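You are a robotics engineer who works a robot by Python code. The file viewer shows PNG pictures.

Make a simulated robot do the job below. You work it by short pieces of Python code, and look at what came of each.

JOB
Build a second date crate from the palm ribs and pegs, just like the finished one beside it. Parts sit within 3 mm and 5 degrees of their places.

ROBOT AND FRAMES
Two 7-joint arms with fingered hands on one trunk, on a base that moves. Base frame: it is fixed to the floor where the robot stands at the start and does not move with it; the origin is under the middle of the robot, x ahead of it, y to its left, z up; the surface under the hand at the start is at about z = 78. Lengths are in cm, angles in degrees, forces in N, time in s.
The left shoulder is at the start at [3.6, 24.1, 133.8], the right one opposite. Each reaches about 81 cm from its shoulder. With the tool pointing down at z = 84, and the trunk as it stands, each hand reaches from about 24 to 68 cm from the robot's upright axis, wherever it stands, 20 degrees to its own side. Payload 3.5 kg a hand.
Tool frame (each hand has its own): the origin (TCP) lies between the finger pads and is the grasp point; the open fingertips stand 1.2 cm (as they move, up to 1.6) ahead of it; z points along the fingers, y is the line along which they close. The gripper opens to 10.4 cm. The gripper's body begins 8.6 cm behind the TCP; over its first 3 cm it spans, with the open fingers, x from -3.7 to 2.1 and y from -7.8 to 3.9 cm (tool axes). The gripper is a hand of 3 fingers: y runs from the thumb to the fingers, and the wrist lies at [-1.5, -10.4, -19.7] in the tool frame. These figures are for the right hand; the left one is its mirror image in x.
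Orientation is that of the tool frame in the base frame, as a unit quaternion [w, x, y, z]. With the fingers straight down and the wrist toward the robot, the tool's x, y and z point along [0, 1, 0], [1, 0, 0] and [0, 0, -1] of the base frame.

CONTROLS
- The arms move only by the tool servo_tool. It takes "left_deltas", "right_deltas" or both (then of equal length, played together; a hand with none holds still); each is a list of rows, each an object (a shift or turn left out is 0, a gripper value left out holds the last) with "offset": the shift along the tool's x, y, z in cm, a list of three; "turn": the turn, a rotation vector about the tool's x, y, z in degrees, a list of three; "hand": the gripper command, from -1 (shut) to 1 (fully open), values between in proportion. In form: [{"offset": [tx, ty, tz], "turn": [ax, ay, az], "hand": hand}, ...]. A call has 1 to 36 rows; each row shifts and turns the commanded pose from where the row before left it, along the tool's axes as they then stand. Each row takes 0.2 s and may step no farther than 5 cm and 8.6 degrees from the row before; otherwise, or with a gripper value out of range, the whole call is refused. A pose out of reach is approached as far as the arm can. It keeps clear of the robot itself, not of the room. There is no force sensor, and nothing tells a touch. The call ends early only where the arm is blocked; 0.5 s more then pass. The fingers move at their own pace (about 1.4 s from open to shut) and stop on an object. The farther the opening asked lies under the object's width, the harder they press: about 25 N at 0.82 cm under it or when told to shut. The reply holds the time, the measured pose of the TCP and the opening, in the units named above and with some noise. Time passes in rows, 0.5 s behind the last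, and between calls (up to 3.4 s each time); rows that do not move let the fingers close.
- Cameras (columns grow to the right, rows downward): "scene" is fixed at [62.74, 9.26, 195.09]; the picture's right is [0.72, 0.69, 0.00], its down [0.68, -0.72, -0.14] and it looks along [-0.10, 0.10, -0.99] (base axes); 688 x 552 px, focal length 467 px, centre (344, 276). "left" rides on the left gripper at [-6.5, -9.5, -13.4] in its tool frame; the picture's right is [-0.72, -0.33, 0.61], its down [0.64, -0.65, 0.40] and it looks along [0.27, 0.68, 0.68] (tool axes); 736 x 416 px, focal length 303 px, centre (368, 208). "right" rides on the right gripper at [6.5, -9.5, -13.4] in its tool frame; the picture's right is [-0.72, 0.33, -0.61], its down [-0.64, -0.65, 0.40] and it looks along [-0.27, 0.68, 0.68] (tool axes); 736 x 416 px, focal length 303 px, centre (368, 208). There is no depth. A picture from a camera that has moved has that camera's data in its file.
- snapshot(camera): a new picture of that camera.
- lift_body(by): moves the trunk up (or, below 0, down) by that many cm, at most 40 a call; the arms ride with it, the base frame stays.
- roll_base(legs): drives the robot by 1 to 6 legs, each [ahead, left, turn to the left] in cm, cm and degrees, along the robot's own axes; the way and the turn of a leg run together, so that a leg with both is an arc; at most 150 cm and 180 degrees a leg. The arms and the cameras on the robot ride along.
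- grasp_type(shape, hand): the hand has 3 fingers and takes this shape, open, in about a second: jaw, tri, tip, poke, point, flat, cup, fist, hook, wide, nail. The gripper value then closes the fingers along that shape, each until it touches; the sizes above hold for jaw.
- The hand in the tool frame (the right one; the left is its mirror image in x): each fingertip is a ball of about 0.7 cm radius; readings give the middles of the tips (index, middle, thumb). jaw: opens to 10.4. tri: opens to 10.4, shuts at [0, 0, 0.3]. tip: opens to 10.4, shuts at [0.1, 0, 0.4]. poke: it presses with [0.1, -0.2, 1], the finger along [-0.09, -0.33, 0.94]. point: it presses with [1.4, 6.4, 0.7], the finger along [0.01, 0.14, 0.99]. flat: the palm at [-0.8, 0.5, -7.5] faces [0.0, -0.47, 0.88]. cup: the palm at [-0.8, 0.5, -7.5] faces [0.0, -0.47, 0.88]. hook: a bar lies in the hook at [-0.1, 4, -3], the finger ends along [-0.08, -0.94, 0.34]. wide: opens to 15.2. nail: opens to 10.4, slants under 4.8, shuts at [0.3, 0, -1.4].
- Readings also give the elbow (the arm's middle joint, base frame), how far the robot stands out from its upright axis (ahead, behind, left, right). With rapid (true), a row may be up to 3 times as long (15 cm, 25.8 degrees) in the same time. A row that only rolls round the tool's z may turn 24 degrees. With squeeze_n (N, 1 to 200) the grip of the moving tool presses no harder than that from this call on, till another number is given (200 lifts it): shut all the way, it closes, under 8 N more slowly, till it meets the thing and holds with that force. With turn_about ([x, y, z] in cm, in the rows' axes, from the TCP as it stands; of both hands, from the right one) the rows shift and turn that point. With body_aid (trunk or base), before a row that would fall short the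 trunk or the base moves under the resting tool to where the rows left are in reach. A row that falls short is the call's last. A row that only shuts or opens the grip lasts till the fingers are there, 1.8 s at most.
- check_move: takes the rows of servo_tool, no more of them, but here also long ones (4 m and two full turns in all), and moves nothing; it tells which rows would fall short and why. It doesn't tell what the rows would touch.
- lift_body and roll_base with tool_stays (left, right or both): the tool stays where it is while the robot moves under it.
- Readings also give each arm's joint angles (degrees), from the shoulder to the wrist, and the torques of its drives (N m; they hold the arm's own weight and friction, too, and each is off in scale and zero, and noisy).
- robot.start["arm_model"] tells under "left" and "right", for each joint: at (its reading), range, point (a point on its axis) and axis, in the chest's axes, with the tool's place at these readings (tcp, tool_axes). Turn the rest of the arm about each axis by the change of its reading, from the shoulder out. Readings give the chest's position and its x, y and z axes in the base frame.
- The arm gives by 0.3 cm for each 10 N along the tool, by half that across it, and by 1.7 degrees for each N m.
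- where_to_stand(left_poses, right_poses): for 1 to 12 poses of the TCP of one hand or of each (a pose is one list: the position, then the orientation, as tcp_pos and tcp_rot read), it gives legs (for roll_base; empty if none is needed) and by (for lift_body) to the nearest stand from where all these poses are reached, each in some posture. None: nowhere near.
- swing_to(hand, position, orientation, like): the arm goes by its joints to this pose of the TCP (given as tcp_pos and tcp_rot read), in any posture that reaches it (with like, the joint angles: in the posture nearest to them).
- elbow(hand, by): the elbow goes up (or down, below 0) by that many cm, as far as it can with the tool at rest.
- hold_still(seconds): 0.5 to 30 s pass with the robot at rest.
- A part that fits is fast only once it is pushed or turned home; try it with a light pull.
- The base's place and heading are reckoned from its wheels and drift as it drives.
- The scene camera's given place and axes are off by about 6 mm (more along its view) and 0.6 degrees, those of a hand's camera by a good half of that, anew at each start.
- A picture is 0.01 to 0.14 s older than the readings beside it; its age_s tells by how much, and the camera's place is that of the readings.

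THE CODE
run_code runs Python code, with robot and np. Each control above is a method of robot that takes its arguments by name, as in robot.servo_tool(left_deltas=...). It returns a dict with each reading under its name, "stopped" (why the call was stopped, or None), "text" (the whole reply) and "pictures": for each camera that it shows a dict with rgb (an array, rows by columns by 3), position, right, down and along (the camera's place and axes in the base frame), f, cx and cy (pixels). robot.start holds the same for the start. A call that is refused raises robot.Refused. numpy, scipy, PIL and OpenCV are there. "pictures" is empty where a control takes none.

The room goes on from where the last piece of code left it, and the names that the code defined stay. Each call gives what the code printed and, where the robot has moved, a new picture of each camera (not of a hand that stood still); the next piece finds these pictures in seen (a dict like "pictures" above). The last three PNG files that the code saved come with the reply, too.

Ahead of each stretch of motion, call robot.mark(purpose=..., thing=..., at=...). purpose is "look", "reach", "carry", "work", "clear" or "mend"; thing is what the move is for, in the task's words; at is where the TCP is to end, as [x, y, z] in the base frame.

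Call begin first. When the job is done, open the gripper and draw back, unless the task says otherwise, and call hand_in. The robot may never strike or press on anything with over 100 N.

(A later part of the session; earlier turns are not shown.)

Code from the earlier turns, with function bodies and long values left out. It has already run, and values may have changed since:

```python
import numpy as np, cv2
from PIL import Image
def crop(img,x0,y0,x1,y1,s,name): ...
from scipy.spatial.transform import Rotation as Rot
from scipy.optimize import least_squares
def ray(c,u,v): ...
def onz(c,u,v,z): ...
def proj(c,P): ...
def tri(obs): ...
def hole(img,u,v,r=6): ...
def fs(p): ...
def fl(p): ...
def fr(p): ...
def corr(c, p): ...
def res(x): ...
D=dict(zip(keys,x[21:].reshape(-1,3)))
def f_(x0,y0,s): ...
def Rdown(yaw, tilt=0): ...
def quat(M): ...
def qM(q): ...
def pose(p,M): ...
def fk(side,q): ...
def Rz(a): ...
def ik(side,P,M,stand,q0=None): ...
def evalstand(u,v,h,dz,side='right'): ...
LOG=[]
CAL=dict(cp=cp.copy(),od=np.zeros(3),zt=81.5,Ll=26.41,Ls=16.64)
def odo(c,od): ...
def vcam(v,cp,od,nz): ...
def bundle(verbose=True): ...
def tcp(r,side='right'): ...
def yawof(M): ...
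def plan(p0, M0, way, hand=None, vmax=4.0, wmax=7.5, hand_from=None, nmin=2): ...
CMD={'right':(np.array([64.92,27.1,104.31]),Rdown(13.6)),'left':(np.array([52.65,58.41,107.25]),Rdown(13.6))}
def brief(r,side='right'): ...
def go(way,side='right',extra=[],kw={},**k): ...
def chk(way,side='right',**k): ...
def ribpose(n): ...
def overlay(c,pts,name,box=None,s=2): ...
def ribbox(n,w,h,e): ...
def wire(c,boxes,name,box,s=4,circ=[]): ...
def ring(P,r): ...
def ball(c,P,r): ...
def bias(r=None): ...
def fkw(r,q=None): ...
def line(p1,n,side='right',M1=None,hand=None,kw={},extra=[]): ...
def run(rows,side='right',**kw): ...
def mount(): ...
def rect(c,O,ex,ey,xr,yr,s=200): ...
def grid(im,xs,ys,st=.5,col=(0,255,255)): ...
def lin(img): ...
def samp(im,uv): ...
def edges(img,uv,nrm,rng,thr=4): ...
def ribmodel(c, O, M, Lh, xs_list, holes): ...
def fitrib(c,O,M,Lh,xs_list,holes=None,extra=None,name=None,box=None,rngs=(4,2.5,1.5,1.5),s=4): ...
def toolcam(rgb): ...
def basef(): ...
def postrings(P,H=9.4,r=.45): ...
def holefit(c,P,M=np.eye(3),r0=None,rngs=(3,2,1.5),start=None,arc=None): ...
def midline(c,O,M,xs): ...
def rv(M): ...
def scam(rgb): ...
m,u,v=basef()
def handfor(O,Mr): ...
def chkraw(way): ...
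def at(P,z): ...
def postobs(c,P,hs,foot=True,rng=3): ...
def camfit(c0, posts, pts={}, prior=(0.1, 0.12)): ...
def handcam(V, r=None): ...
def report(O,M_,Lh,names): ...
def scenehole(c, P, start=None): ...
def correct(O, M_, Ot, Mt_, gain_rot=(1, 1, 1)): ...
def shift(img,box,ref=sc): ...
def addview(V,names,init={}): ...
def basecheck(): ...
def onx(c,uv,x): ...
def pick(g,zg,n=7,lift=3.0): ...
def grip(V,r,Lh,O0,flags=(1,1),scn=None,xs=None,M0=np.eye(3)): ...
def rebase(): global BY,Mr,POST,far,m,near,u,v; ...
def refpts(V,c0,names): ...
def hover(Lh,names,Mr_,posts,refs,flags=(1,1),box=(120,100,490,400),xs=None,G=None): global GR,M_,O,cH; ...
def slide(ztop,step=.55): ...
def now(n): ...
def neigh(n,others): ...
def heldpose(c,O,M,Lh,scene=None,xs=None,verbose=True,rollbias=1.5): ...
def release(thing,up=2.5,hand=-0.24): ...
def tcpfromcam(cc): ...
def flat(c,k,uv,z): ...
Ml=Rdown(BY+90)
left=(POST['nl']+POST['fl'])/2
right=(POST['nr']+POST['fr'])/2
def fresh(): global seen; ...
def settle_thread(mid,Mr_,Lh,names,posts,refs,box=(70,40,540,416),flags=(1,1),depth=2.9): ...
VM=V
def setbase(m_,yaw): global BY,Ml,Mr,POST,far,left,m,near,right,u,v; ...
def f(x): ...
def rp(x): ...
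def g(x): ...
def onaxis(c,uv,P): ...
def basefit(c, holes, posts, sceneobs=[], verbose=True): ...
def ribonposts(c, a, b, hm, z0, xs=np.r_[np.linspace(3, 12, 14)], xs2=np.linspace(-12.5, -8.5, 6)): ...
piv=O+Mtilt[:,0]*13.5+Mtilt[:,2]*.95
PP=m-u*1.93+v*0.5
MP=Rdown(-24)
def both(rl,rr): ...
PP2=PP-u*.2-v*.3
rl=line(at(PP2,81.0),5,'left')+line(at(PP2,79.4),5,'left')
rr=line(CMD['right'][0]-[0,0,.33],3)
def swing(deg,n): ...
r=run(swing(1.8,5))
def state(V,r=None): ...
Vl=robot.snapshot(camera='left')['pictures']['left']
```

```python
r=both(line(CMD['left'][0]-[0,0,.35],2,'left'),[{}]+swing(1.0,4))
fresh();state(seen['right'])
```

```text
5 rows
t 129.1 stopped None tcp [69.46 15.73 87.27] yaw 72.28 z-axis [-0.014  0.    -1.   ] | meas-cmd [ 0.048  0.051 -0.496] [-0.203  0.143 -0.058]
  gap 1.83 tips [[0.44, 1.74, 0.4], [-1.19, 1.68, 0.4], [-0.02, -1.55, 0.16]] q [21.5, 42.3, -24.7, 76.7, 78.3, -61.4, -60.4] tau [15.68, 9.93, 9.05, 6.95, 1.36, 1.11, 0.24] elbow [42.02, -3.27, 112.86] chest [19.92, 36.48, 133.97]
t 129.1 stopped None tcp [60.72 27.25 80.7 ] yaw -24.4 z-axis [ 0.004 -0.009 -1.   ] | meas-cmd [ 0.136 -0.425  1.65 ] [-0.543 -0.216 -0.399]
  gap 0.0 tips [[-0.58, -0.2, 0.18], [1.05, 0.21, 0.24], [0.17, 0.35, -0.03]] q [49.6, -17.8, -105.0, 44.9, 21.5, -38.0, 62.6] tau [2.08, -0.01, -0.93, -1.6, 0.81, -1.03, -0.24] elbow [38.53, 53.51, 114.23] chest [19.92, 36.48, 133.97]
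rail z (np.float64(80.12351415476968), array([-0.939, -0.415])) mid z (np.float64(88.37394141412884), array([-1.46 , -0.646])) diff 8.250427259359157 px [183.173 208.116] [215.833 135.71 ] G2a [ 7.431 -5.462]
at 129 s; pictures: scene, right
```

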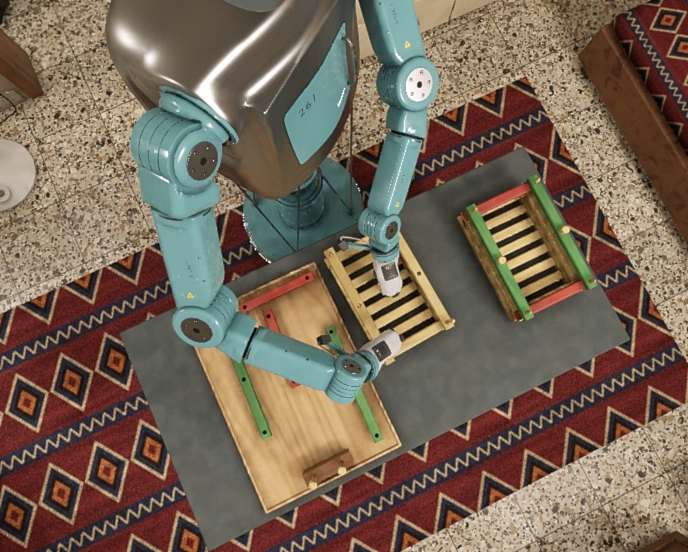

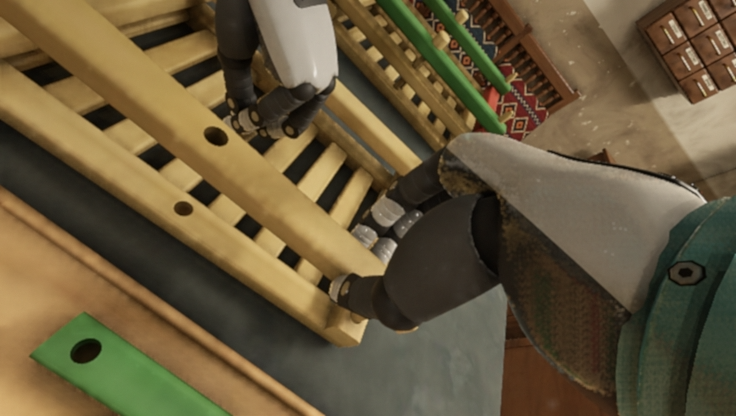

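```python
def wrench(r,r0,side):
    q=np.array(r[side+'_joint angles']);C=np.array(r['chest axes']).T;p0=fk(side,q)[0]
    J=np.array([(fk(side,q+np.eye(7)[i]*.01)[0]-p0)/np.radians(.01)/100 for i in range(7)])@C.T
    d=np.array(r[side+'_joint torques'])-np.array(r0[side+'_joint torques'])
    w=np.array([1/.8,1/.8,1/.5,1/.5,1/.15,1/.15,1/.08])
    F=np.linalg.lstsq(J*w[:,None],-d*w,rcond=None)[0];return F,np.round(d+J@F,2)
for i in(-4,-3,-2,-1):
    print('L',*wrench(LOG[i],LOG[-5],'left'),tcp(LOG[i],'left')[0]);print('R',*wrench(LOG[i],LOG[-5],'right'),tcp(LOG[i])[0])
k=[i for i,r_ in enumerate(LOG) if r_['time_s']==104.9][0];print('press',*wrench(LOG[k],LOG[k-1],'right'))
k=[i for i,r_ in enumerate(LOG) if r_['time_s']==112.8][0];print('lift',*wrench(LOG[k],LOG[k+1],'right'))
```

```text
L [-3.317  1.456 21.667] [ 1.48 -2.48 -0.47 -1.49  0.3  -0.04  0.01] [60.63 27.42 80.51]
R [ 0.07   0.22  -0.211] [ 0.18  0.01 -0.1   0.09 -0.02 -0.    0.01] [69.46 15.6  86.69]
L [-0.992 -0.7   18.579] [ 1.5  -2.56 -0.42 -1.59  0.33 -0.02 -0.04] [60.59 27.42 80.42]
R [-0.425  1.794 -0.942] [-0.15  0.36 -0.11 -0.    0.02  0.03  0.02] [69.39 15.62 86.85]
L [ 0.033 -2.196 17.812] [ 1.75 -2.44 -0.73 -1.42  0.31  0.01 -0.07] [60.7  27.24 80.57]
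R [ -1.146   2.446 -14.217] [ 0.05 -0.03  0.08 -0.33  0.06 -0.01 -0.04] [69.41 15.67 87.  ]
L [-1.137 -0.348 24.107] [ 2.3  -2.7  -0.76 -1.76  0.43  0.06 -0.12] [60.72 27.25 80.7 ]
R [ -1.744   2.988 -16.301] [-0.65  0.59 -0.07  0.25 -0.03  0.09  0.1 ] [69.46 15.73 87.27]
press [-2.585  0.029 22.52 ] [-0.76  0.57 -0.16  0.28 -0.02  0.06 -0.07]
lift [-0.137  0.544 -3.244] [ 0.42 -0.4  -0.05  0.14 -0.06 -0.04  0.02]
at 129 s; pictures: none, as the robot has not moved
```

```python
print(LOG[-1]['text'])
print(robot.check_move(left_deltas=[dict(offset=[0,0,.3])]*5)['text'])
for r_ in LOG[-5:]:
    C=np.array(r_['chest axes']).T;p_,M__,_=fk('left',r_['left_joint angles']);print(C@p_+r_['chest position'],tcp(r_,'left')[0],r_['chest position'],C[:,0],C[:,1])
```

```text
time_s: 129.1
left_tcp_pos: [60.72, 27.25, 80.7]
left_tcp_rot: [0.005, 0.841, 0.542, -0.001]
left_finger_gap: 0.0
left_shape: jaw
left_fingertips: [[-0.58, -0.2, 0.18], [1.05, 0.21, 0.24], [0.17, 0.35, -0.03]]
left_joint angles: [49.6, -17.8, -105.0, 44.9, 21.5, -38.0, 62.6]
left_joint torques: [2.08, -0.01, -0.93, -1.6, 0.81, -1.03, -0.24]
left_elbow: [38.53, 53.51, 114.23]
right_tcp_pos: [69.46, 15.73, 87.27]
right_tcp_rot: [-0.007, 0.154, 0.988, -0.001]
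right_finger_gap: 1.83
right_shape: jaw
right_fingertips: [[0.44, 1.74, 0.4], [-1.19, 1.68, 0.4], [-0.02, -1.55, 0.16]]
right_joint angles: [21.5, 42.3, -24.7, 76.7, 78.3, -61.4, -60.4]
right_joint torques: [15.68, 9.93, 9.05, 6.95, 1.36, 1.11, 0.24]
right_elbow: [42.02, -3.27, 112.86]
left joints allow a turn about the tool's z of: [20.0, 0.0]
right joints allow a turn about the tool's z of: [230.0, -80.0]
trunk travel left (down, up): [-43.3, 32.1]
robot x, y, heading: [18.7, 36.08, 13.4]
stands out: [49.5, 24.0, 30.7, 50.7]
chest position: [19.92, 36.48, 133.97]
chest axes: [[0.9711, 0.2344, -0.0453], [-0.2346, 0.9721, -0.0003], [0.044, 0.0109, 0.999]]
left hand would fall short: row 3, 4, 5 (row 3: the arm would meet the robot's body; short by 0.3 cm and 0.0 degrees; the last pose is in reach with the trunk moved by -5.0 cm; with body_aid the robot looks for a place from which the rows are in reach)
left fingertips at the last pose, as now bent (base frame): [[60.2, 27.2, 78.0], [61.2, 28.6, 78.0], [61.0, 27.8, 78.2]]
[60.985 27.903 84.157] [60.99 27.87 84.16] [20.23, 36.39, 133.85] [ 0.971  0.234 -0.046] [-0.235  0.972 -0.   ]
[60.647 27.368 80.448] [60.63 27.42 80.51] [20.0, 36.44, 133.82] [ 0.971  0.234 -0.045] [-0.234  0.972 -0.   ]
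[60.712 27.527 80.352] [60.59 27.42 80.42] [19.99, 36.48, 133.83] [ 0.971  0.234 -0.045] [-0.235  0.972 -0.001]
[60.587 27.37  80.59 ] [60.7  27.24 80.57] [19.93, 36.46, 133.97] [ 0.971  0.234 -0.045] [-0.235  0.972 -0.   ]
[60.632 27.329 80.774] [60.72 27.25 80.7 ] [19.92, 36.48, 133.97] [ 0.971  0.234 -0.045] [-0.235  0.972 -0.   ]
at 129 s; pictures: scene
```

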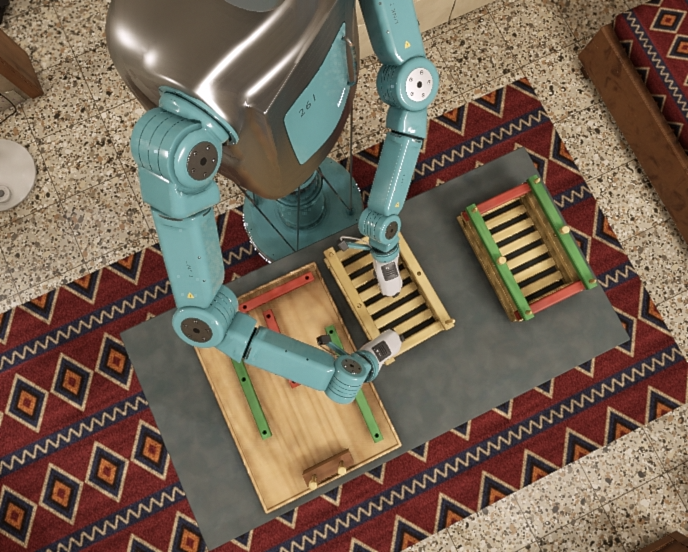

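```python
for tz,tx in((15,0),(20,0),(15,-8),(0,-10),(20,-15)):
    rows=[dict(turn=[tx/3,0,tz/3])]*3
    M_l=CMD['left'][1]@Rot.from_rotvec(np.radians([tx,0,tz])).as_matrix()
    rows+=[dict(offset=(M_l.T@np.array([0,0,-.5])).tolist())]*6
    print(tz,tx,robot.check_move(left_deltas=rows)['text'].split('\n')[0][:200])
```

```text
15 0 left hand would fall short: row 6, 7, 8, 9 (row 6: the arm would meet the robot's body; short by 0.5 cm and 0.0 degrees; the last pose is in reach with the trunk moved by -10.0 cm; with body_aid the r
20 0 left hand would fall short: row 6, 7, 8, 9 (row 6: the arm would meet the robot's body; short by 0.5 cm and 0.0 degrees; the last pose is in reach with the trunk moved by -10.0 cm; with body_aid the r
15 -8 left hand would fall short: row 9 (row 9: the arm would meet the robot's body; short by 0.5 cm and 0.0 degrees; the last pose is in reach with the trunk moved by -5.0 cm; with body_aid the robot looks
0 -10 left hand would fall short: row 7, 8, 9 (row 7: the arm would meet the robot's body; short by 0.5 cm and 0.0 degrees; the last pose is in reach with the trunk moved by -5.0 cm; with body_aid the robot
20 -15 every row is in reach
at 129 s; pictures: scene
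```

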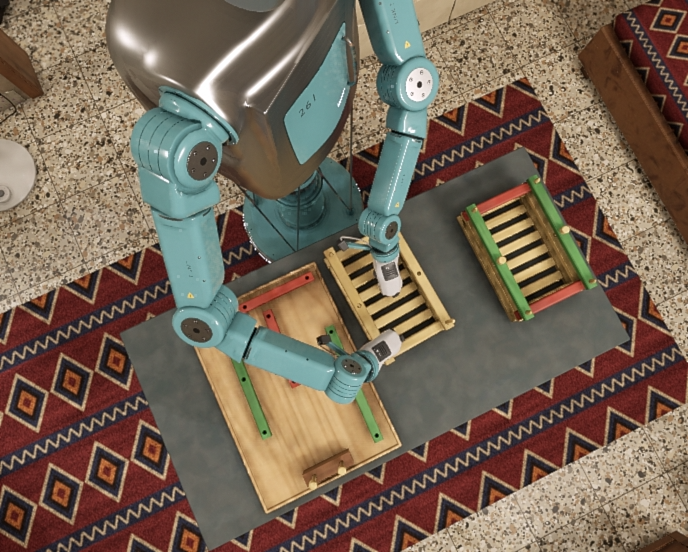

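```python
r=both([{}]+line(at(PP2,80.3),4,'left'),swing(-2.6,4))
pre=(tcp(r),tcp(r,'left'))
r=robot.lift_body(by=-10,tool_stays='both');LOG.append(r);brief(r);brief(r,'left');print(r['stopped'],r['chest axes'],r['trunk travel left (down, up)'])
print(robot.check_move(left_deltas=[dict(offset=[0,0,.5])]*9)['text'])
```

```text
5 rows
t 131.3 stopped None tcp [69.47 15.56 86.79] yaw 72.17 z-axis [-0.054  0.019 -0.998] | meas-cmd [ 0.092 -0.13   0.088] [ 0.052 -0.061 -0.175]
  gap 1.9 tips [[0.45, 1.69, 0.4], [-1.18, 1.72, 0.34], [-0.15, -1.63, 0.25]] q [23.1, 41.1, -24.9, 72.5, 80.2, -63.2, -62.7] tau [6.9, 6.22, 3.14, 3.71, 0.5, -0.33, 0.14] elbow [42.65, -2.55, 112.37] chest [19.97, 36.44, 133.99]
t 131.3 stopped None tcp [60.73 27.79 81.06] yaw -24.08 z-axis [-0.003  0.001 -1.   ] | meas-cmd [0.146 0.115 0.76 ] [ 0.034  0.159 -0.082]
  gap 0.0 tips [[-0.58, -0.2, 0.18], [1.21, 0.3, 0.29], [0.25, 0.28, 0.08]] q [47.4, -15.8, -99.2, 47.8, 18.4, -40.8, 58.8] tau [7.94, -5.37, 3.96, 2.55, -0.47, 0.43, 0.07] elbow [37.88, 54.14, 113.58] chest [19.97, 36.44, 133.99]
t 133.4 stopped None tcp [69.45 15.55 86.79] yaw 72.39 z-axis [-0.056  0.019 -0.998] | meas-cmd [ 0.072 -0.14   0.088] [0.077 0.051 0.052]
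  gap 1.9 tips [[0.4, 1.68, 0.24], [-1.18, 1.72, 0.34], [-0.15, -1.63, 0.25]] q [23.0, 51.5, -18.9, 94.0, 82.3, -70.2, -46.8] tau [7.79, 7.39, 4.83, 3.2, 0.45, 0.5, 0.04] elbow [43.13, -6.5, 105.97] chest [22.02, 36.86, 123.95]
t 133.4 stopped None tcp [60.61 27.89 81.01] yaw -24.08 z-axis [-0.002 -0.001 -1.   ] | meas-cmd [0.026 0.215 0.71 ] [-0.062  0.096 -0.082]
  gap 0.0 tips [[-0.58, -0.2, 0.18], [1.21, 0.3, 0.29], [0.25, 0.28, 0.08]] q [58.0, -7.7, -94.2, 77.6, 21.1, -62.5, 60.8] tau [8.21, -4.04, 5.53, 2.85, -0.58, 0.52, 0.01] elbow [42.48, 59.58, 105.52] chest [22.02, 36.86, 123.95]
None [[0.967, 0.2334, -0.1022], [-0.2346, 0.9721, 0.0], [0.0994, 0.0239, 0.9948]] [-33.3, 42.1]
every row is in reach
left fingertips at the last pose, as now bent (base frame): [[60.2, 27.3, 76.3], [61.4, 28.7, 76.2], [61.0, 27.9, 76.5]]
at 133 s; pictures: scene, right, left
```

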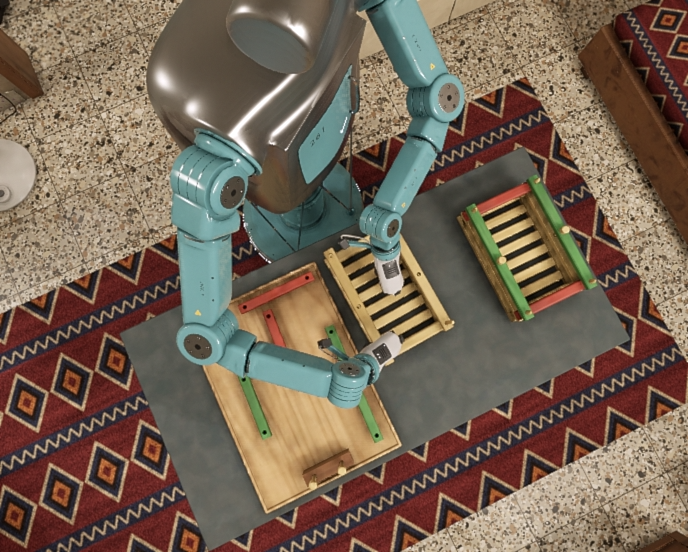

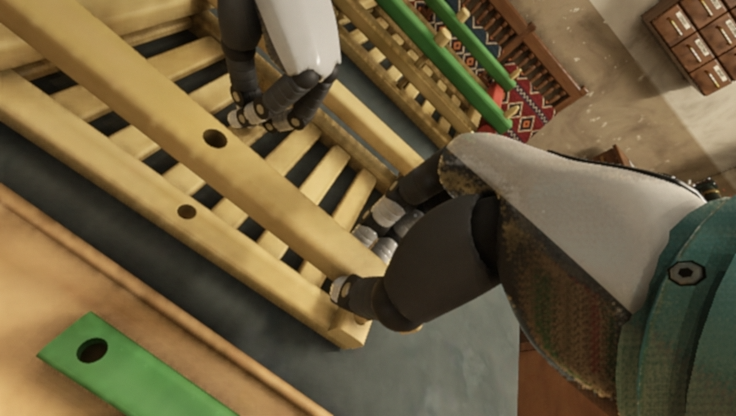

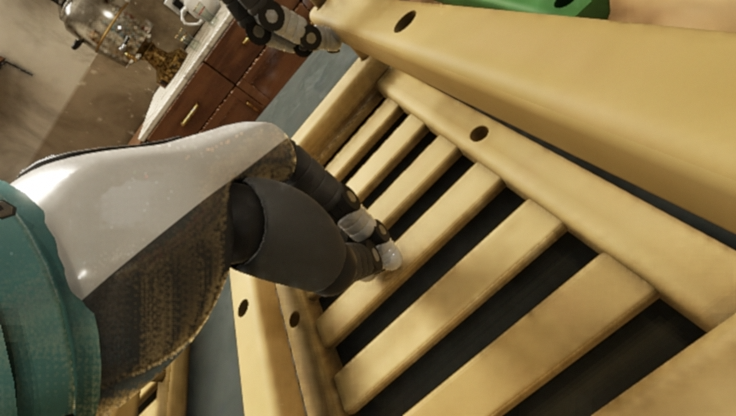

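```python
r0=LOG[-1]
CMD['left']=(np.array([60.62,27.83,80.95]),MP)
PP3=m-u*1.95-v*0.6
r=run(line(at(PP3,80.85),2,'left')+line(at(PP3,79.5),5,'left'),'left');print(*wrench(r,r0,'left'))
F=wrench(r,r0,'left')[0][2]
if 15<F<45:
    r=run(line(at(PP3,78.95),3,'left'),'left');print(*wrench(r,r0,'left'))
brief(r)
```

```text
7 rows
t 137.3 stopped None tcp [60.55 26.67 80.38] yaw -24.24 z-axis [ 0.007 -0.003 -1.   ] | meas-cmd [ 0.038 -0.189  0.88 ] [-0.163 -0.379 -0.24 ]
  gap 0.0 tips [[-0.52, -0.28, 0.2], [1.22, 0.16, 0.17], [0.18, 0.27, 0.02]] q [54.4, -9.8, -91.4, 74.4, 18.0, -62.2, 57.8] tau [3.14, -2.0, -0.2, 0.55, 1.33, 0.03, 0.05] elbow [41.51, 58.07, 104.7] chest [21.97, 37.0, 123.89]
[ 3.042  3.13  16.5  ] [ 1.99 -0.23 -0.89 -0.09  0.06 -0.01  0.06]
3 rows
t 138.3 stopped None tcp [60.75 26.64 80.44] yaw -24.4 z-axis [ 0.01  -0.005 -1.   ] | meas-cmd [ 0.238 -0.219  1.49 ] [-0.293 -0.6   -0.399]
  gap 0.0 tips [[-0.52, -0.28, 0.2], [1.15, 0.15, 0.21], [0.28, 0.35, -0.12]] q [54.2, -9.8, -91.3, 74.2, 17.7, -61.8, 57.8] tau [0.03, -0.36, -3.2, -2.24, 2.02, -0.32, 0.01] elbow [41.51, 57.86, 104.75] chest [21.92, 37.05, 123.9]
[ 1.3    5.625 29.003] [ 2.57 -1.04 -1.14 -0.37  0.07 -0.04  0.06]
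t 138.3 stopped None tcp [69.48 15.54 86.77] yaw 72.15 z-axis [-0.052  0.018 -0.998] | meas-cmd [ 0.102 -0.15   0.068] [ 0.035 -0.172 -0.193]
  gap 1.95 tips [[0.71, 1.62, 0.33], [-1.12, 1.64, 0.3], [0.0, -1.65, 0.2]] q [22.9, 51.5, -18.8, 93.8, 82.2, -69.9, -46.8] tau [6.51, 6.51, 3.46, 4.22, 1.23, -0.64, 0.2] elbow [42.98, -6.53, 105.9] chest [21.92, 37.05, 123.9]
at 138 s; pictures: scene, left
```

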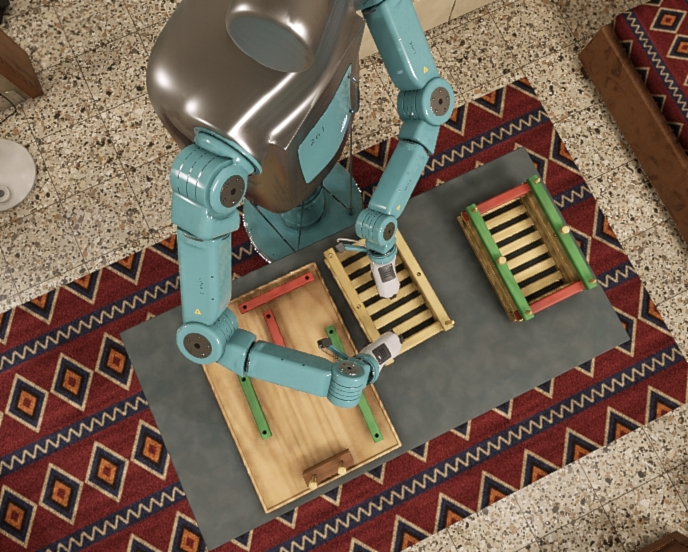

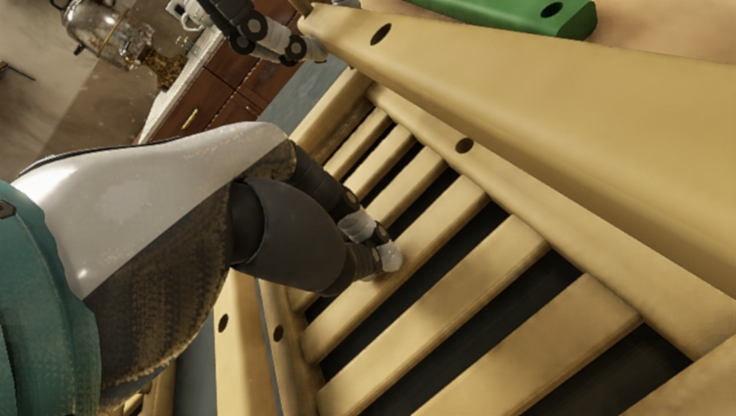

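```python
r=both(line(at(PP3,78.45),2,'left'),[{}]+swing(2.5,6))
print('L',*wrench(r,r0,'left'),'R',*wrench(r,r0,'right'));fresh();state(seen['right'])
```

```text
7 rows
t 140.1 stopped None tcp [69.43 15.4  87.1 ] yaw 72.28 z-axis [-0.015 -0.004 -1.   ] | meas-cmd [ 0.019 -0.279 -0.625] [-0.46   0.083 -0.056]
  gap 1.82 tips [[0.7, 1.64, 0.33], [-1.18, 1.67, 0.39], [-0.13, -1.6, 0.19]] q [21.7, 52.5, -18.5, 96.7, 80.4, -68.7, -45.7] tau [12.27, 8.49, 8.08, 6.89, 2.45, 0.24, 0.33] elbow [42.96, -7.07, 106.21] chest [21.95, 37.04, 123.89]
t 140.1 stopped None tcp [60.74 26.59 80.43] yaw -24.33 z-axis [ 0.009 -0.011 -1.   ] | meas-cmd [ 0.228 -0.269  1.98 ] [-0.611 -0.533 -0.337]
  gap 0.0 tips [[-0.48, -0.29, 0.18], [1.15, 0.15, 0.21], [0.28, 0.35, -0.12]] q [54.1, -9.7, -91.2, 74.3, 17.5, -61.7, 57.8] tau [-2.5, 1.11, -5.9, -5.29, 2.6, -0.54, -0.04] elbow [41.45, 57.96, 103.95] chest [21.95, 37.04, 123.89]
L [-1.544  8.693 41.714] [ 3.38 -1.94 -1.3  -0.78  0.13 -0.06  0.03] R [  6.314   0.554 -16.981] [ 0.15  0.09 -0.1   0.03  0.02 -0.01 -0.05]
rail z (np.float64(79.40610627633743), array([-0.417, -0.186])) mid z (np.float64(87.68554818452517), array([-1.918, -0.857])) diff 8.27944190818775 px [184.316 206.963] [217.264 137.264] G2a [ 6.738 -2.849]
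at 140 s; pictures: scene, right
```

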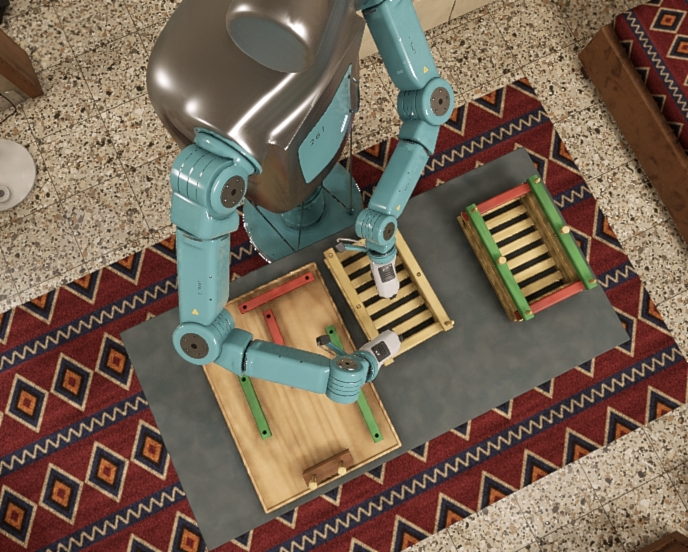

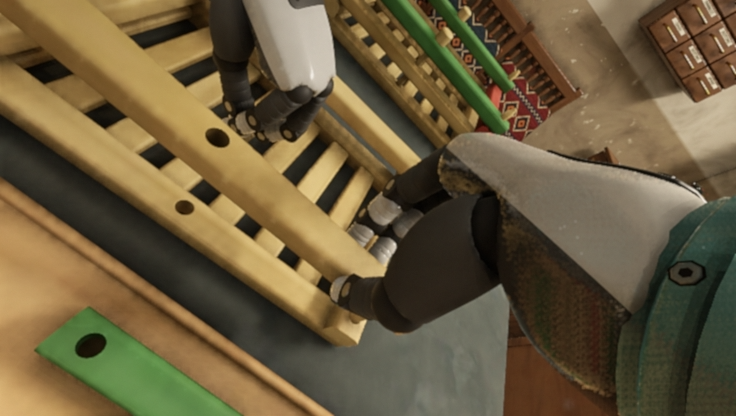

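```python
r=run(swing(1.2,4));brief(r,'left')
print('L',*wrench(r,r0,'left'),'R',*wrench(r,r0,'right'));fresh();state(seen['right'])
```

```text
4 rows
t 141.2 stopped None tcp [69.24 15.53 87.39] yaw 72.51 z-axis [ 0.001 -0.004 -1.   ] | meas-cmd [-0.172 -0.149 -0.826] [-0.123  0.303  0.166]
  gap 1.76 tips [[0.6, 1.62, 0.44], [-1.18, 1.67, 0.39], [-0.13, -1.6, 0.19]] q [20.8, 53.1, -18.0, 98.2, 80.2, -67.9, -45.3] tau [12.5, 8.74, 8.95, 6.95, 2.4, 0.58, 0.33] elbow [42.32, -7.42, 105.96] chest [21.96, 37.04, 123.89]
t 141.2 stopped None tcp [60.62 26.58 80.33] yaw -24.33 z-axis [ 0.009 -0.011 -1.   ] | meas-cmd [ 0.108 -0.279  1.88 ] [-0.611 -0.533 -0.337]
  gap 0.0 tips [[-0.48, -0.29, 0.18], [1.15, 0.15, 0.21], [0.28, 0.35, -0.12]] q [54.1, -9.8, -91.2, 74.3, 17.5, -61.7, 57.8] tau [-2.27, 1.21, -5.8, -5.03, 2.52, -0.59, -0.05] elbow [41.45, 57.96, 103.95] chest [21.96, 37.04, 123.89]
L [-1.25   8.145 40.597] [ 3.28 -1.82 -1.4  -0.66  0.11 -0.05  0.03] R [  5.381   0.713 -18.15 ] [-0.39  0.12  0.11 -0.06  0.03  0.01 -0.02]
rail z (np.float64(79.43147205050138), array([-0.241, -0.12 ])) mid z (np.float64(87.67147510234626), array([-1.544, -0.771])) diff 8.24000305184488 px [183.931 207.918] [219.092 140.729] G2a [ 7.919 -4.156]
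at 141 s; pictures: scene, right
```

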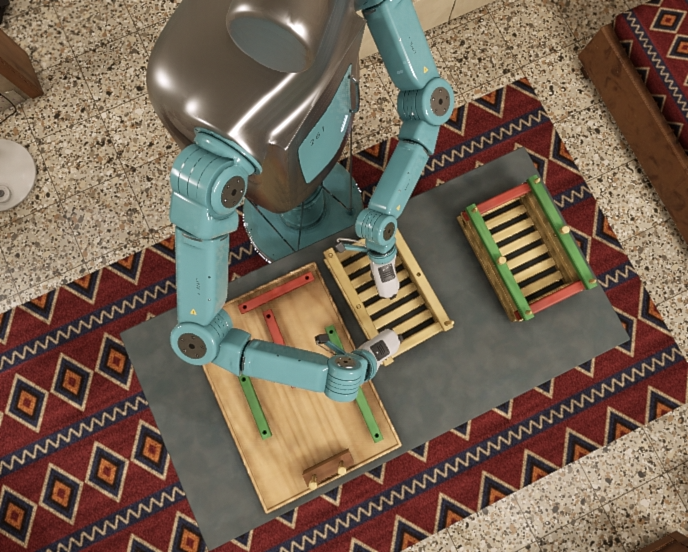

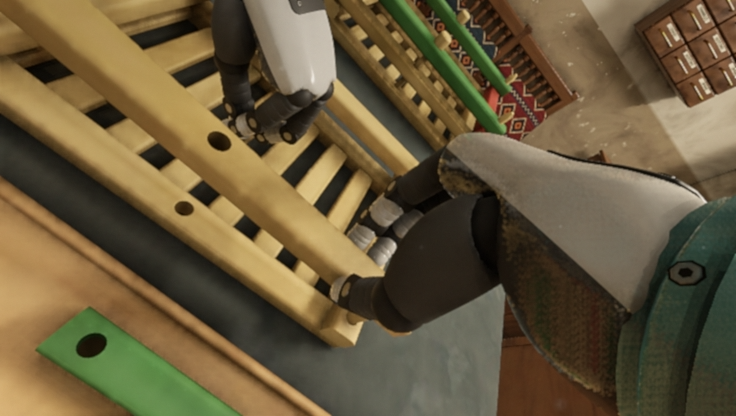

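```python
def leftstate(Vl,guess):
    cl0=corr(Vl,CAL['cp'][1]);im=Vl['rgb'];P=[right,left,at(left,83.95)];obs=[]
    for Pp,rr_ in zip(P,(14,11,12)):
        uv=proj(cl0,Pp);obs.append(holefit(cl0,Pp,start=hole(im,*hole(im,*(uv+guess[1]),rr_+6),rr_))[0])
    hm=holefit(cl0,at(right,88.1),start=hole(im,*guess[0],16))[0]
    s=least_squares(lambda x:np.r_[x[:3]/.5,x[3:]/.3,((proj(corr(cl0,x),np.array(P))-obs)/.15).ravel()],np.zeros(6));c=corr(cl0,s.x)
    print(np.round(obs,1).tolist(),hm,s.x,onaxis(c,hm,right))
leftstate(Vl,((390,21),(0,0)))
Vl2=robot.snapshot(camera='left')['pictures']['left'];leftstate(Vl2,((380,33),(0,0)))
Image.fromarray(Vl2['rgb']).save('a.png')
crop(VM['rgb'],470,340,580,416,9,'b.png')
```

```text
[[470.7, 136.0], [284.2, 327.0], [229.6, 316.5]] [389.322  21.595] [ 0.232  0.225 -0.138  0.508 -0.378 -0.01 ] (np.float64(87.97613401285666), array([ 2.213, -1.513]))
[[464.1, 145.5], [277.3, 332.8], [222.1, 322.3]] [380.598  33.821] [ 0.162  0.22  -0.296  0.35  -0.41  -0.414] (np.float64(87.98455382136216), array([ 1.614, -1.171]))
at 141 s; pictures: a.png, b.png
```

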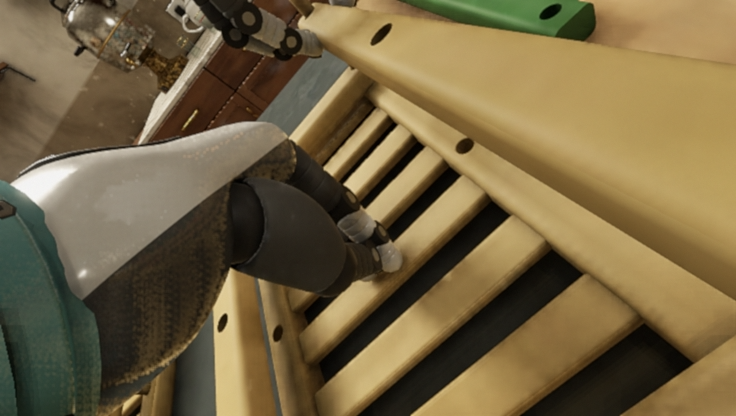

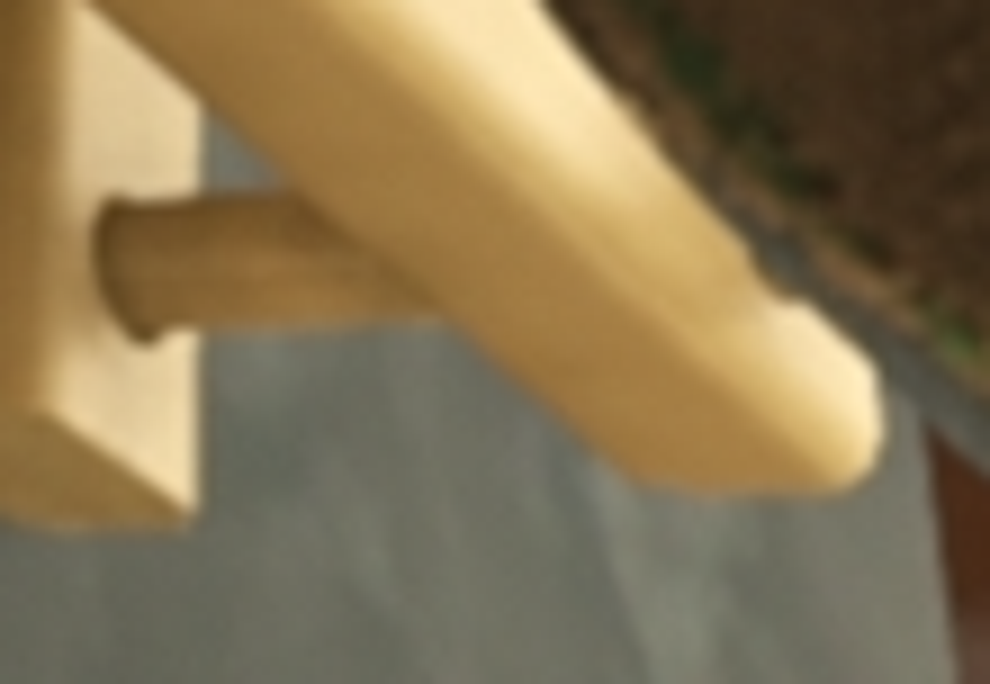

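```python
def dry(fl,fr):
    sv=dict(CMD);rl=fl();rr=fr();n=max(len(rl),len(rr));CMD.update(sv)
    print(robot.check_move(left_deltas=rl+[{}]*(n-len(rl)),right_deltas=rr+[{}]*(n-len(rr)))['text'].split('\n')[0][:260])
hk=at(right+u*9.8,84.2)
for uu,vv in((1.93,-3.2),(1.93,-2.3),(1.93,-1.2)):
    Q=m+u*uu+v*vv
    dry(lambda:line(at(PP3,81.6),2,'left')+line(at(Q,81.6),2,'left')+line(at(Q,78),3,'left'),lambda:line(hk,3,M1=Ml)+[{}]*4+line(hk+[0,0,3],2))
```

```text
every row is in reach
every row is in reach
every row is in reach
at 141 s; pictures: scene
```

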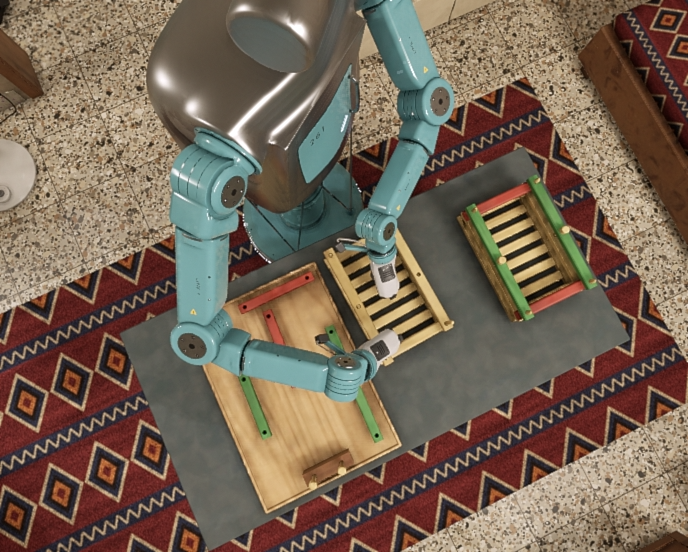

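```python
r=run(line(CMD['right'][0]-[0,0,.8],2)+[dict(hand=-0.25)])
PQ=m+u*1.85-v*2.5
hk=at(right+u*9.7,84.2)+[-.05,.1,0]
rl=line(at(PP3,80.6),3,'left')+line(at(PP3,81.7),1,'left')+line(at(PQ,81.7),3,'left')+line(at(PQ,80.9),2,'left')
rr=line(hk,8,M1=Ml)
r=both(rl,rr);r0=r
```

```text
3 rows
t 143.5 stopped None tcp [69.56 15.51 87.43] yaw 72.51 z-axis [ 0.008 -0.003 -1.   ] | meas-cmd [ 0.148 -0.169  0.014] [-0.063 -0.054  0.167]
  gap 3.75 tips [[0.58, 2.67, 0.39], [-1.14, 2.7, 0.4], [0.02, -2.84, 0.24]] q [21.3, 52.8, -18.2, 97.6, 80.1, -67.9, -45.8] tau [8.35, 7.18, 5.13, 3.33, 0.53, 0.26, 0.06] elbow [42.56, -6.99, 106.12] chest [21.9, 37.0, 123.94]
9 rows
t 146.6 stopped None tcp [69.29 16.03 84.27] yaw 72.51 z-axis [ 0.004 -0.001 -1.   ] | meas-cmd [0.123 0.133 0.07 ] [-0.035 -0.227  0.167]
  gap 3.75 tips [[0.58, 2.67, 0.39], [-1.14, 2.7, 0.4], [0.02, -2.84, 0.24]] q [19.8, 50.5, -19.6, 94.9, 78.4, -65.0, -48.4] tau [7.77, 7.77, 5.08, 3.38, 0.51, 0.3, 0.07] elbow [41.96, -6.45, 104.92] chest [22.04, 36.77, 123.88]
t 146.6 stopped None tcp [63.64 23.88 80.82] yaw -24.08 z-axis [-0.003  0.001 -1.   ] | meas-cmd [ 0.083 -0.015 -0.08 ] [ 0.034  0.159 -0.082]
  gap 0.0 tips [[-0.59, -0.18, 0.17], [1.2, 0.3, 0.29], [0.27, 0.44, -0.04]] q [55.4, -18.3, -88.6, 59.8, 20.9, -57.7, 52.5] tau [8.13, -5.17, 4.72, 3.41, -0.57, 0.5, 0.02] elbow [41.95, 53.85, 105.58] chest [22.04, 36.77, 123.88]
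at 147 s; pictures: scene, right, left
```

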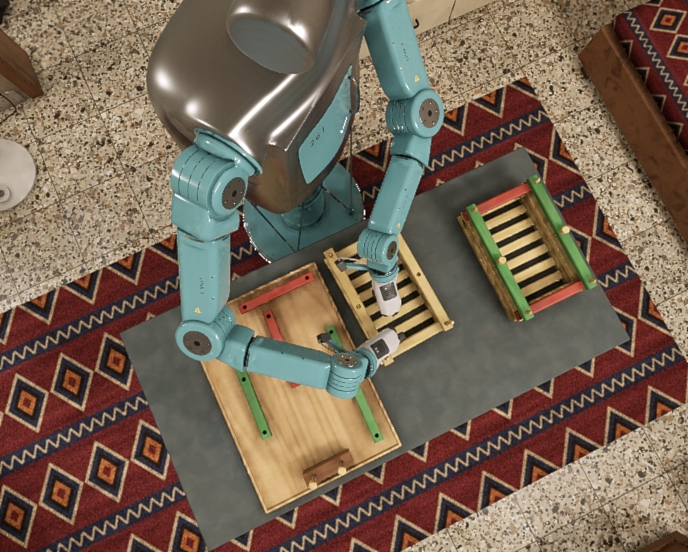

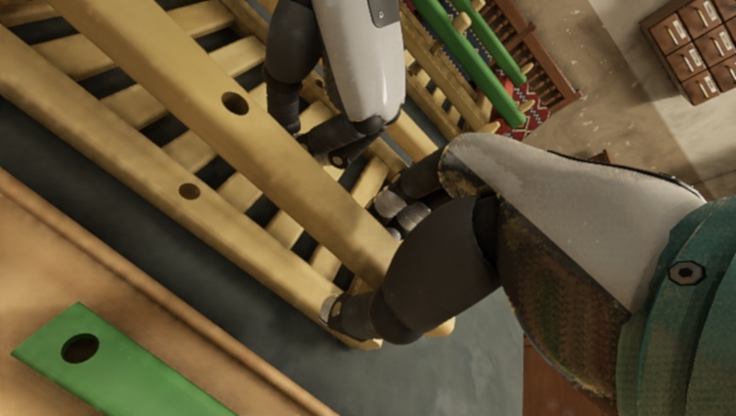

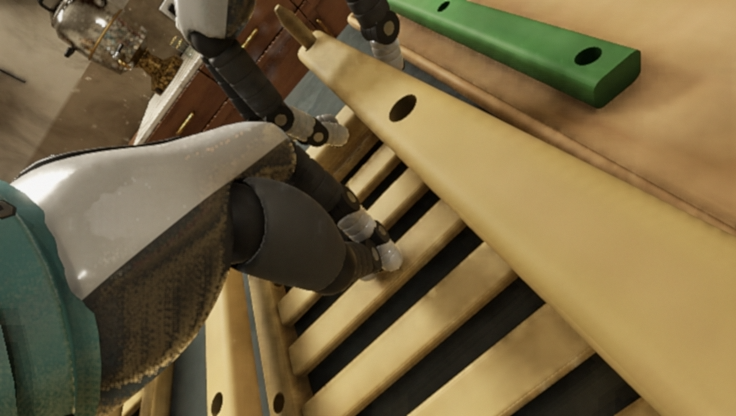

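```python
r=run(line(at(PQ,78.35),7,'left'),'left');print('L',*wrench(r,r0,'left'))
r=run([dict(hand=-1)]);print('L',*wrench(r,r0,'left'),'R',*wrench(r,r0,'right'))
fresh();state.hm=(234,103);state(seen['right'])
```

```text
7 rows
t 149.0 stopped None tcp [63.75 23.67 80.32] yaw -24.49 z-axis [ 0.013 -0.009 -1.   ] | meas-cmd [ 0.193 -0.225  1.97 ] [-0.486 -0.725 -0.495]
  gap 0.0 tips [[-0.52, -0.37, 0.11], [1.13, 0.16, 0.26], [0.16, 0.36, -0.01]] q [55.5, -19.2, -90.1, 57.1, 20.9, -54.9, 53.2] tau [-3.14, 0.38, -4.52, -4.05, 2.54, -0.49, 0.03] elbow [41.68, 53.25, 106.09] chest [21.61, 37.11, 124.01]
L [-1.694  9.821 41.359] [ 3.78 -1.26 -0.98 -1.26  0.32  0.01  0.04]
1 rows
t 150.9 stopped None tcp [69.05 16.05 84.25] yaw 72.17 z-axis [ 0.008 -0.003 -1.   ] | meas-cmd [-0.117  0.153  0.05 ] [-0.184 -0.435 -0.173]
  gap 0.56 tips [[0.65, 0.65, 0.5], [-1.0, -0.04, -0.1], [0.16, -1.32, 0.18]] q [19.6, 50.4, -19.6, 94.7, 78.3, -64.8, -48.4] tau [8.22, 7.48, 5.95, 4.19, 0.79, 0.39, 0.01] elbow [42.09, -6.38, 105.26] chest [21.78, 37.05, 123.96]
L [-3.36  11.459 41.392] [ 4.02 -0.65 -1.19 -0.96  0.31  0.01  0.11] R [ 0.241 -0.218 -2.48 ] [-0.45 -0.35  0.25  0.21  0.02 -0.03 -0.09]
rail z (np.float64(79.49212331550623), array([0.322, 0.17 ])) mid z (np.float64(87.73151591316783), array([-1.166, -0.617])) diff 8.239392597661592 px [192.792 193.301] [240.286 107.138] G2a [ 7.598 -5.987]
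at 151 s; pictures: scene, right, left
```

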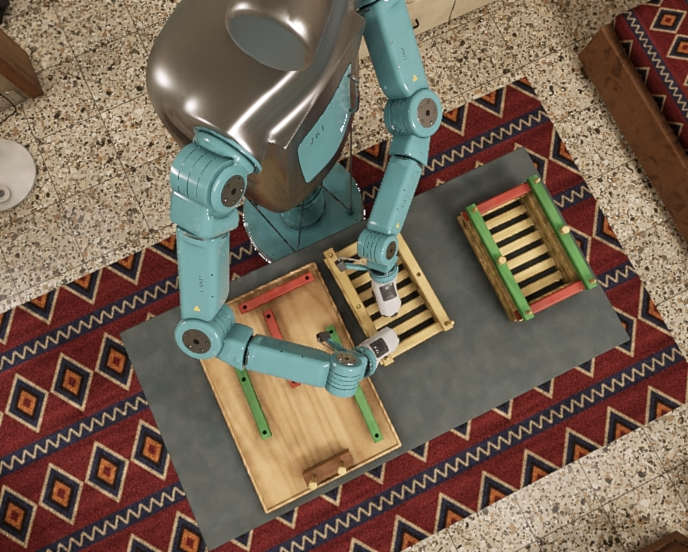

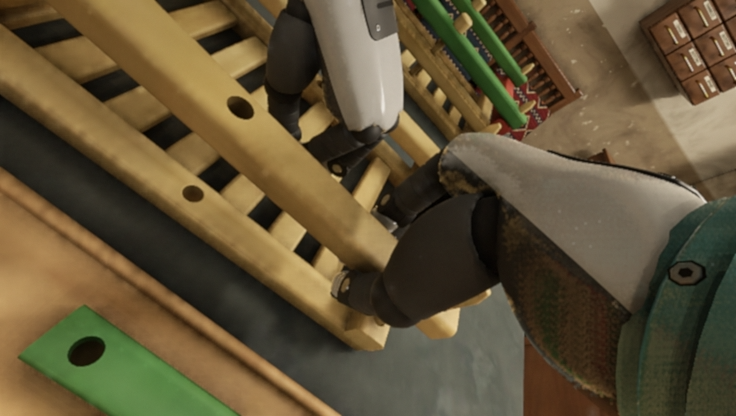

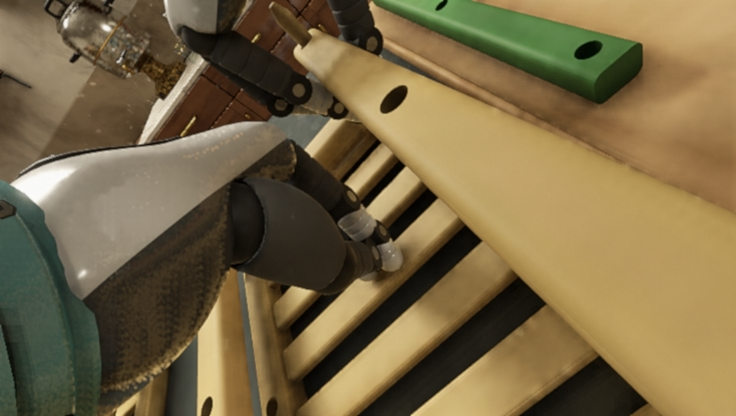

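```python
def state(V,r=None):
    c0=handcam(V,r)
    hb1=holefit(c0,right,start=hole(V['rgb'],*state.hb,14))[0];hm=holefit(c0,at(right,88.15),start=hole(V['rgb'],*state.hm,22))[0];state.hm=hm;state.hb=hb1
    zb=onaxis(c0,hb1,right);zm=onaxis(c0,hm,right);print('rail z',round(zb[0],2),'mid z',round(zm[0],2),'diff',round(zm[0]-zb[0],2),'px',hb1,hm);return zm[0]-zb[0]
state.hb=(192.8,193.3);Fp=0
for dz in(.9,.5,.5,.4):
    r=run(line(CMD['right'][0]+[0,0,dz],4 if dz>.6 else 3));FL=wrench(r,r0,'left')[0];FR=wrench(r,r0,'right')[0];print('L',FL,tcp(r,'left')[0],'R',FR)
    fresh();d=state(seen['right'])
    if d>8.42 or -FR[2]>33 or -FR[2]<Fp-2:break
    Fp=-FR[2]
```

```text
4 rows
t 152.1 stopped None tcp [69.03 15.82 84.43] yaw 72.28 z-axis [-0.005 -0.003 -1.   ] | meas-cmd [-0.137 -0.077 -0.67 ] [-0.191  0.262 -0.06 ]
  gap 0.3 tips [[0.56, 0.73, 0.45], [-1.0, -0.12, 0.02], [0.03, -1.36, 0.16]] q [19.6, 50.7, -19.4, 94.9, 78.7, -65.2, -48.1] tau [17.2, 8.02, 11.05, 8.54, 2.76, 1.43, 0.2] elbow [42.0, -6.57, 105.22] chest [21.93, 36.96, 123.96]
L [-4.401 10.609 43.326] [63.88 23.66 80.35] R [  1.25   -1.357 -22.691]
Traceback (most recent call last):
  File "code99", line 9, in <module>
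    fresh();d=state(seen['right'])
              ~~~~~^^^^^^^^^^^^^^^
  File "code99", line 4, in state
    hb1=holefit(c0,right,start=hole(V['rgb'],*state.hb,14))[0];hm=holefit(c0,at(right,88.15),start=hole(V['rgb'],*state.hm,22))[0];state.hm=hm;state.hb=hb1
                                                                                                                  ^^^^^^^^
AttributeError: 'function' object has no attribute 'hm'. Did you mean: 'hb'?
at 152 s; pictures: scene
```

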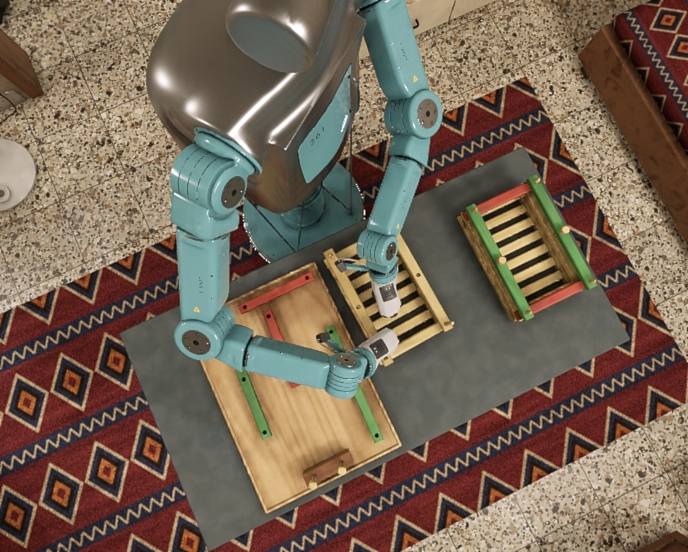

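```python
state.hm=(240,107);fresh();d=state(seen['right']);Fp=22
for dz in(.4,.35):
    if d>8.42:break
    r=run(line(CMD['right'][0]+[0,0,dz],3));FL=wrench(r,r0,'left')[0];FR=wrench(r,r0,'right')[0];print('L',FL,tcp(r,'left')[0],'R',FR)
    fresh();d=state(seen['right'])
    if -FR[2]>36 or -FR[2]<Fp-2:break
    Fp=-FR[2]
```

```text
rail z 79.15 mid z 87.57 diff 8.42 px [193.536 195.492] [239.179 109.992]
at 152 s; pictures: none, as the robot has not moved
```

```python
def lstate(Vl=None):
    im=(Vl or robot.snapshot(camera='left')['pictures']['left'])['rgb']
    a=hole(im,*lstate.a,20);b=hole(im,*lstate.b,10);c=hole(im,*lstate.c,10);lstate.a=a;print('left cam: rib',a,'rail',b,'left rib',c);return a
lstate.a=(394,99);lstate.b=(272,406);lstate.c=(207,406)
a0=lstate();print(seen['left']['position'])
Image.fromarray(robot.snapshot(camera='left')['pictures']['left']['rgb']).save('a.png')
cl=corr(seen['left'],CAL['cp'][1]);print(proj(cl,at(right,88.1)),proj(cl,at(right,88.3)))
```

```text
left cam: rib [393.737  99.292] rail [271.86  407.245] left rib [206.659 407.054]
[52.42 21.62 93.78]
[395.041 102.493] [391.321  98.205]
at 152 s; pictures: a.png
```

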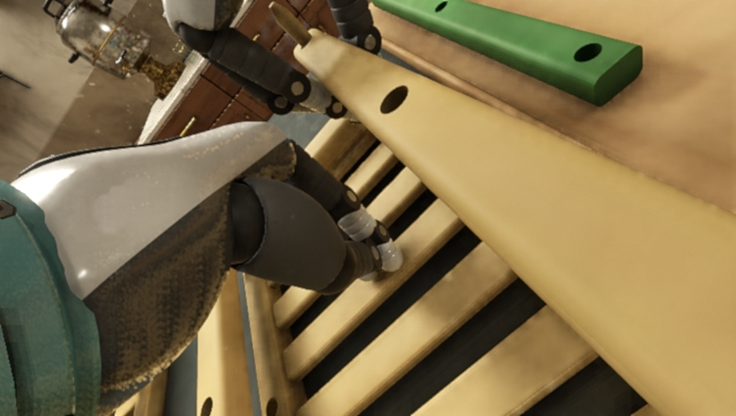

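```python
for dz in(.4,.35):
    r=run(line(CMD['right'][0]+[0,0,dz],3));FL=wrench(r,r0,'left')[0];FR=wrench(r,r0,'right')[0];print('L',FL,tcp(r,'left')[0],'R',FR)
    a=lstate()
    if -FR[2]>35 or -FR[2]<Fp-2 or np.linalg.norm(a-a0)>5:break
    Fp=-FR[2]
```

```text
3 rows
t 152.9 stopped None tcp [69.2  15.75 84.52] yaw 72.17 z-axis [ 0.     0.002 -1.   ] | meas-cmd [ 0.033 -0.147 -0.98 ] [ 0.113 -0.018 -0.173]
  gap 0.25 tips [[0.56, 0.73, 0.45], [-0.97, -0.05, 0.17], [-0.01, -1.5, 0.28]] q [19.6, 50.8, -19.2, 94.9, 78.9, -65.2, -48.2] tau [19.8, 8.74, 13.47, 10.52, 3.52, 1.81, 0.38] elbow [42.23, -6.76, 105.15] chest [21.98, 36.93, 123.97]
L [-0.399  6.981 41.495] [63.87 23.56 80.42] R [  2.191  -1.242 -31.469]
left cam: rib [392.494  99.015] rail [272.389 407.344] left rib [207.164 407.208]
3 rows
t 153.8 stopped None tcp [69.19 15.75 84.78] yaw 72.17 z-axis [-0.002  0.    -1.   ] | meas-cmd [ 0.023 -0.147 -1.07 ] [ 0.018  0.113 -0.173]
  gap 0.25 tips [[0.56, 0.73, 0.45], [-0.97, -0.05, 0.17], [-0.01, -1.5, 0.28]] q [19.7, 50.9, -19.2, 95.3, 78.8, -65.4, -47.7] tau [20.86, 8.59, 13.56, 11.54, 4.01, 1.81, 0.44] elbow [42.23, -6.76, 105.15] chest [21.97, 36.93, 123.97]
L [-2.125  8.409 45.239] [63.89 23.39 80.52] R [  3.473  -2.129 -34.229]
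left cam: rib [389.25  100.283] rail [273.812 407.403] left rib [208.817 407.38 ]
at 154 s; pictures: scene, right
```

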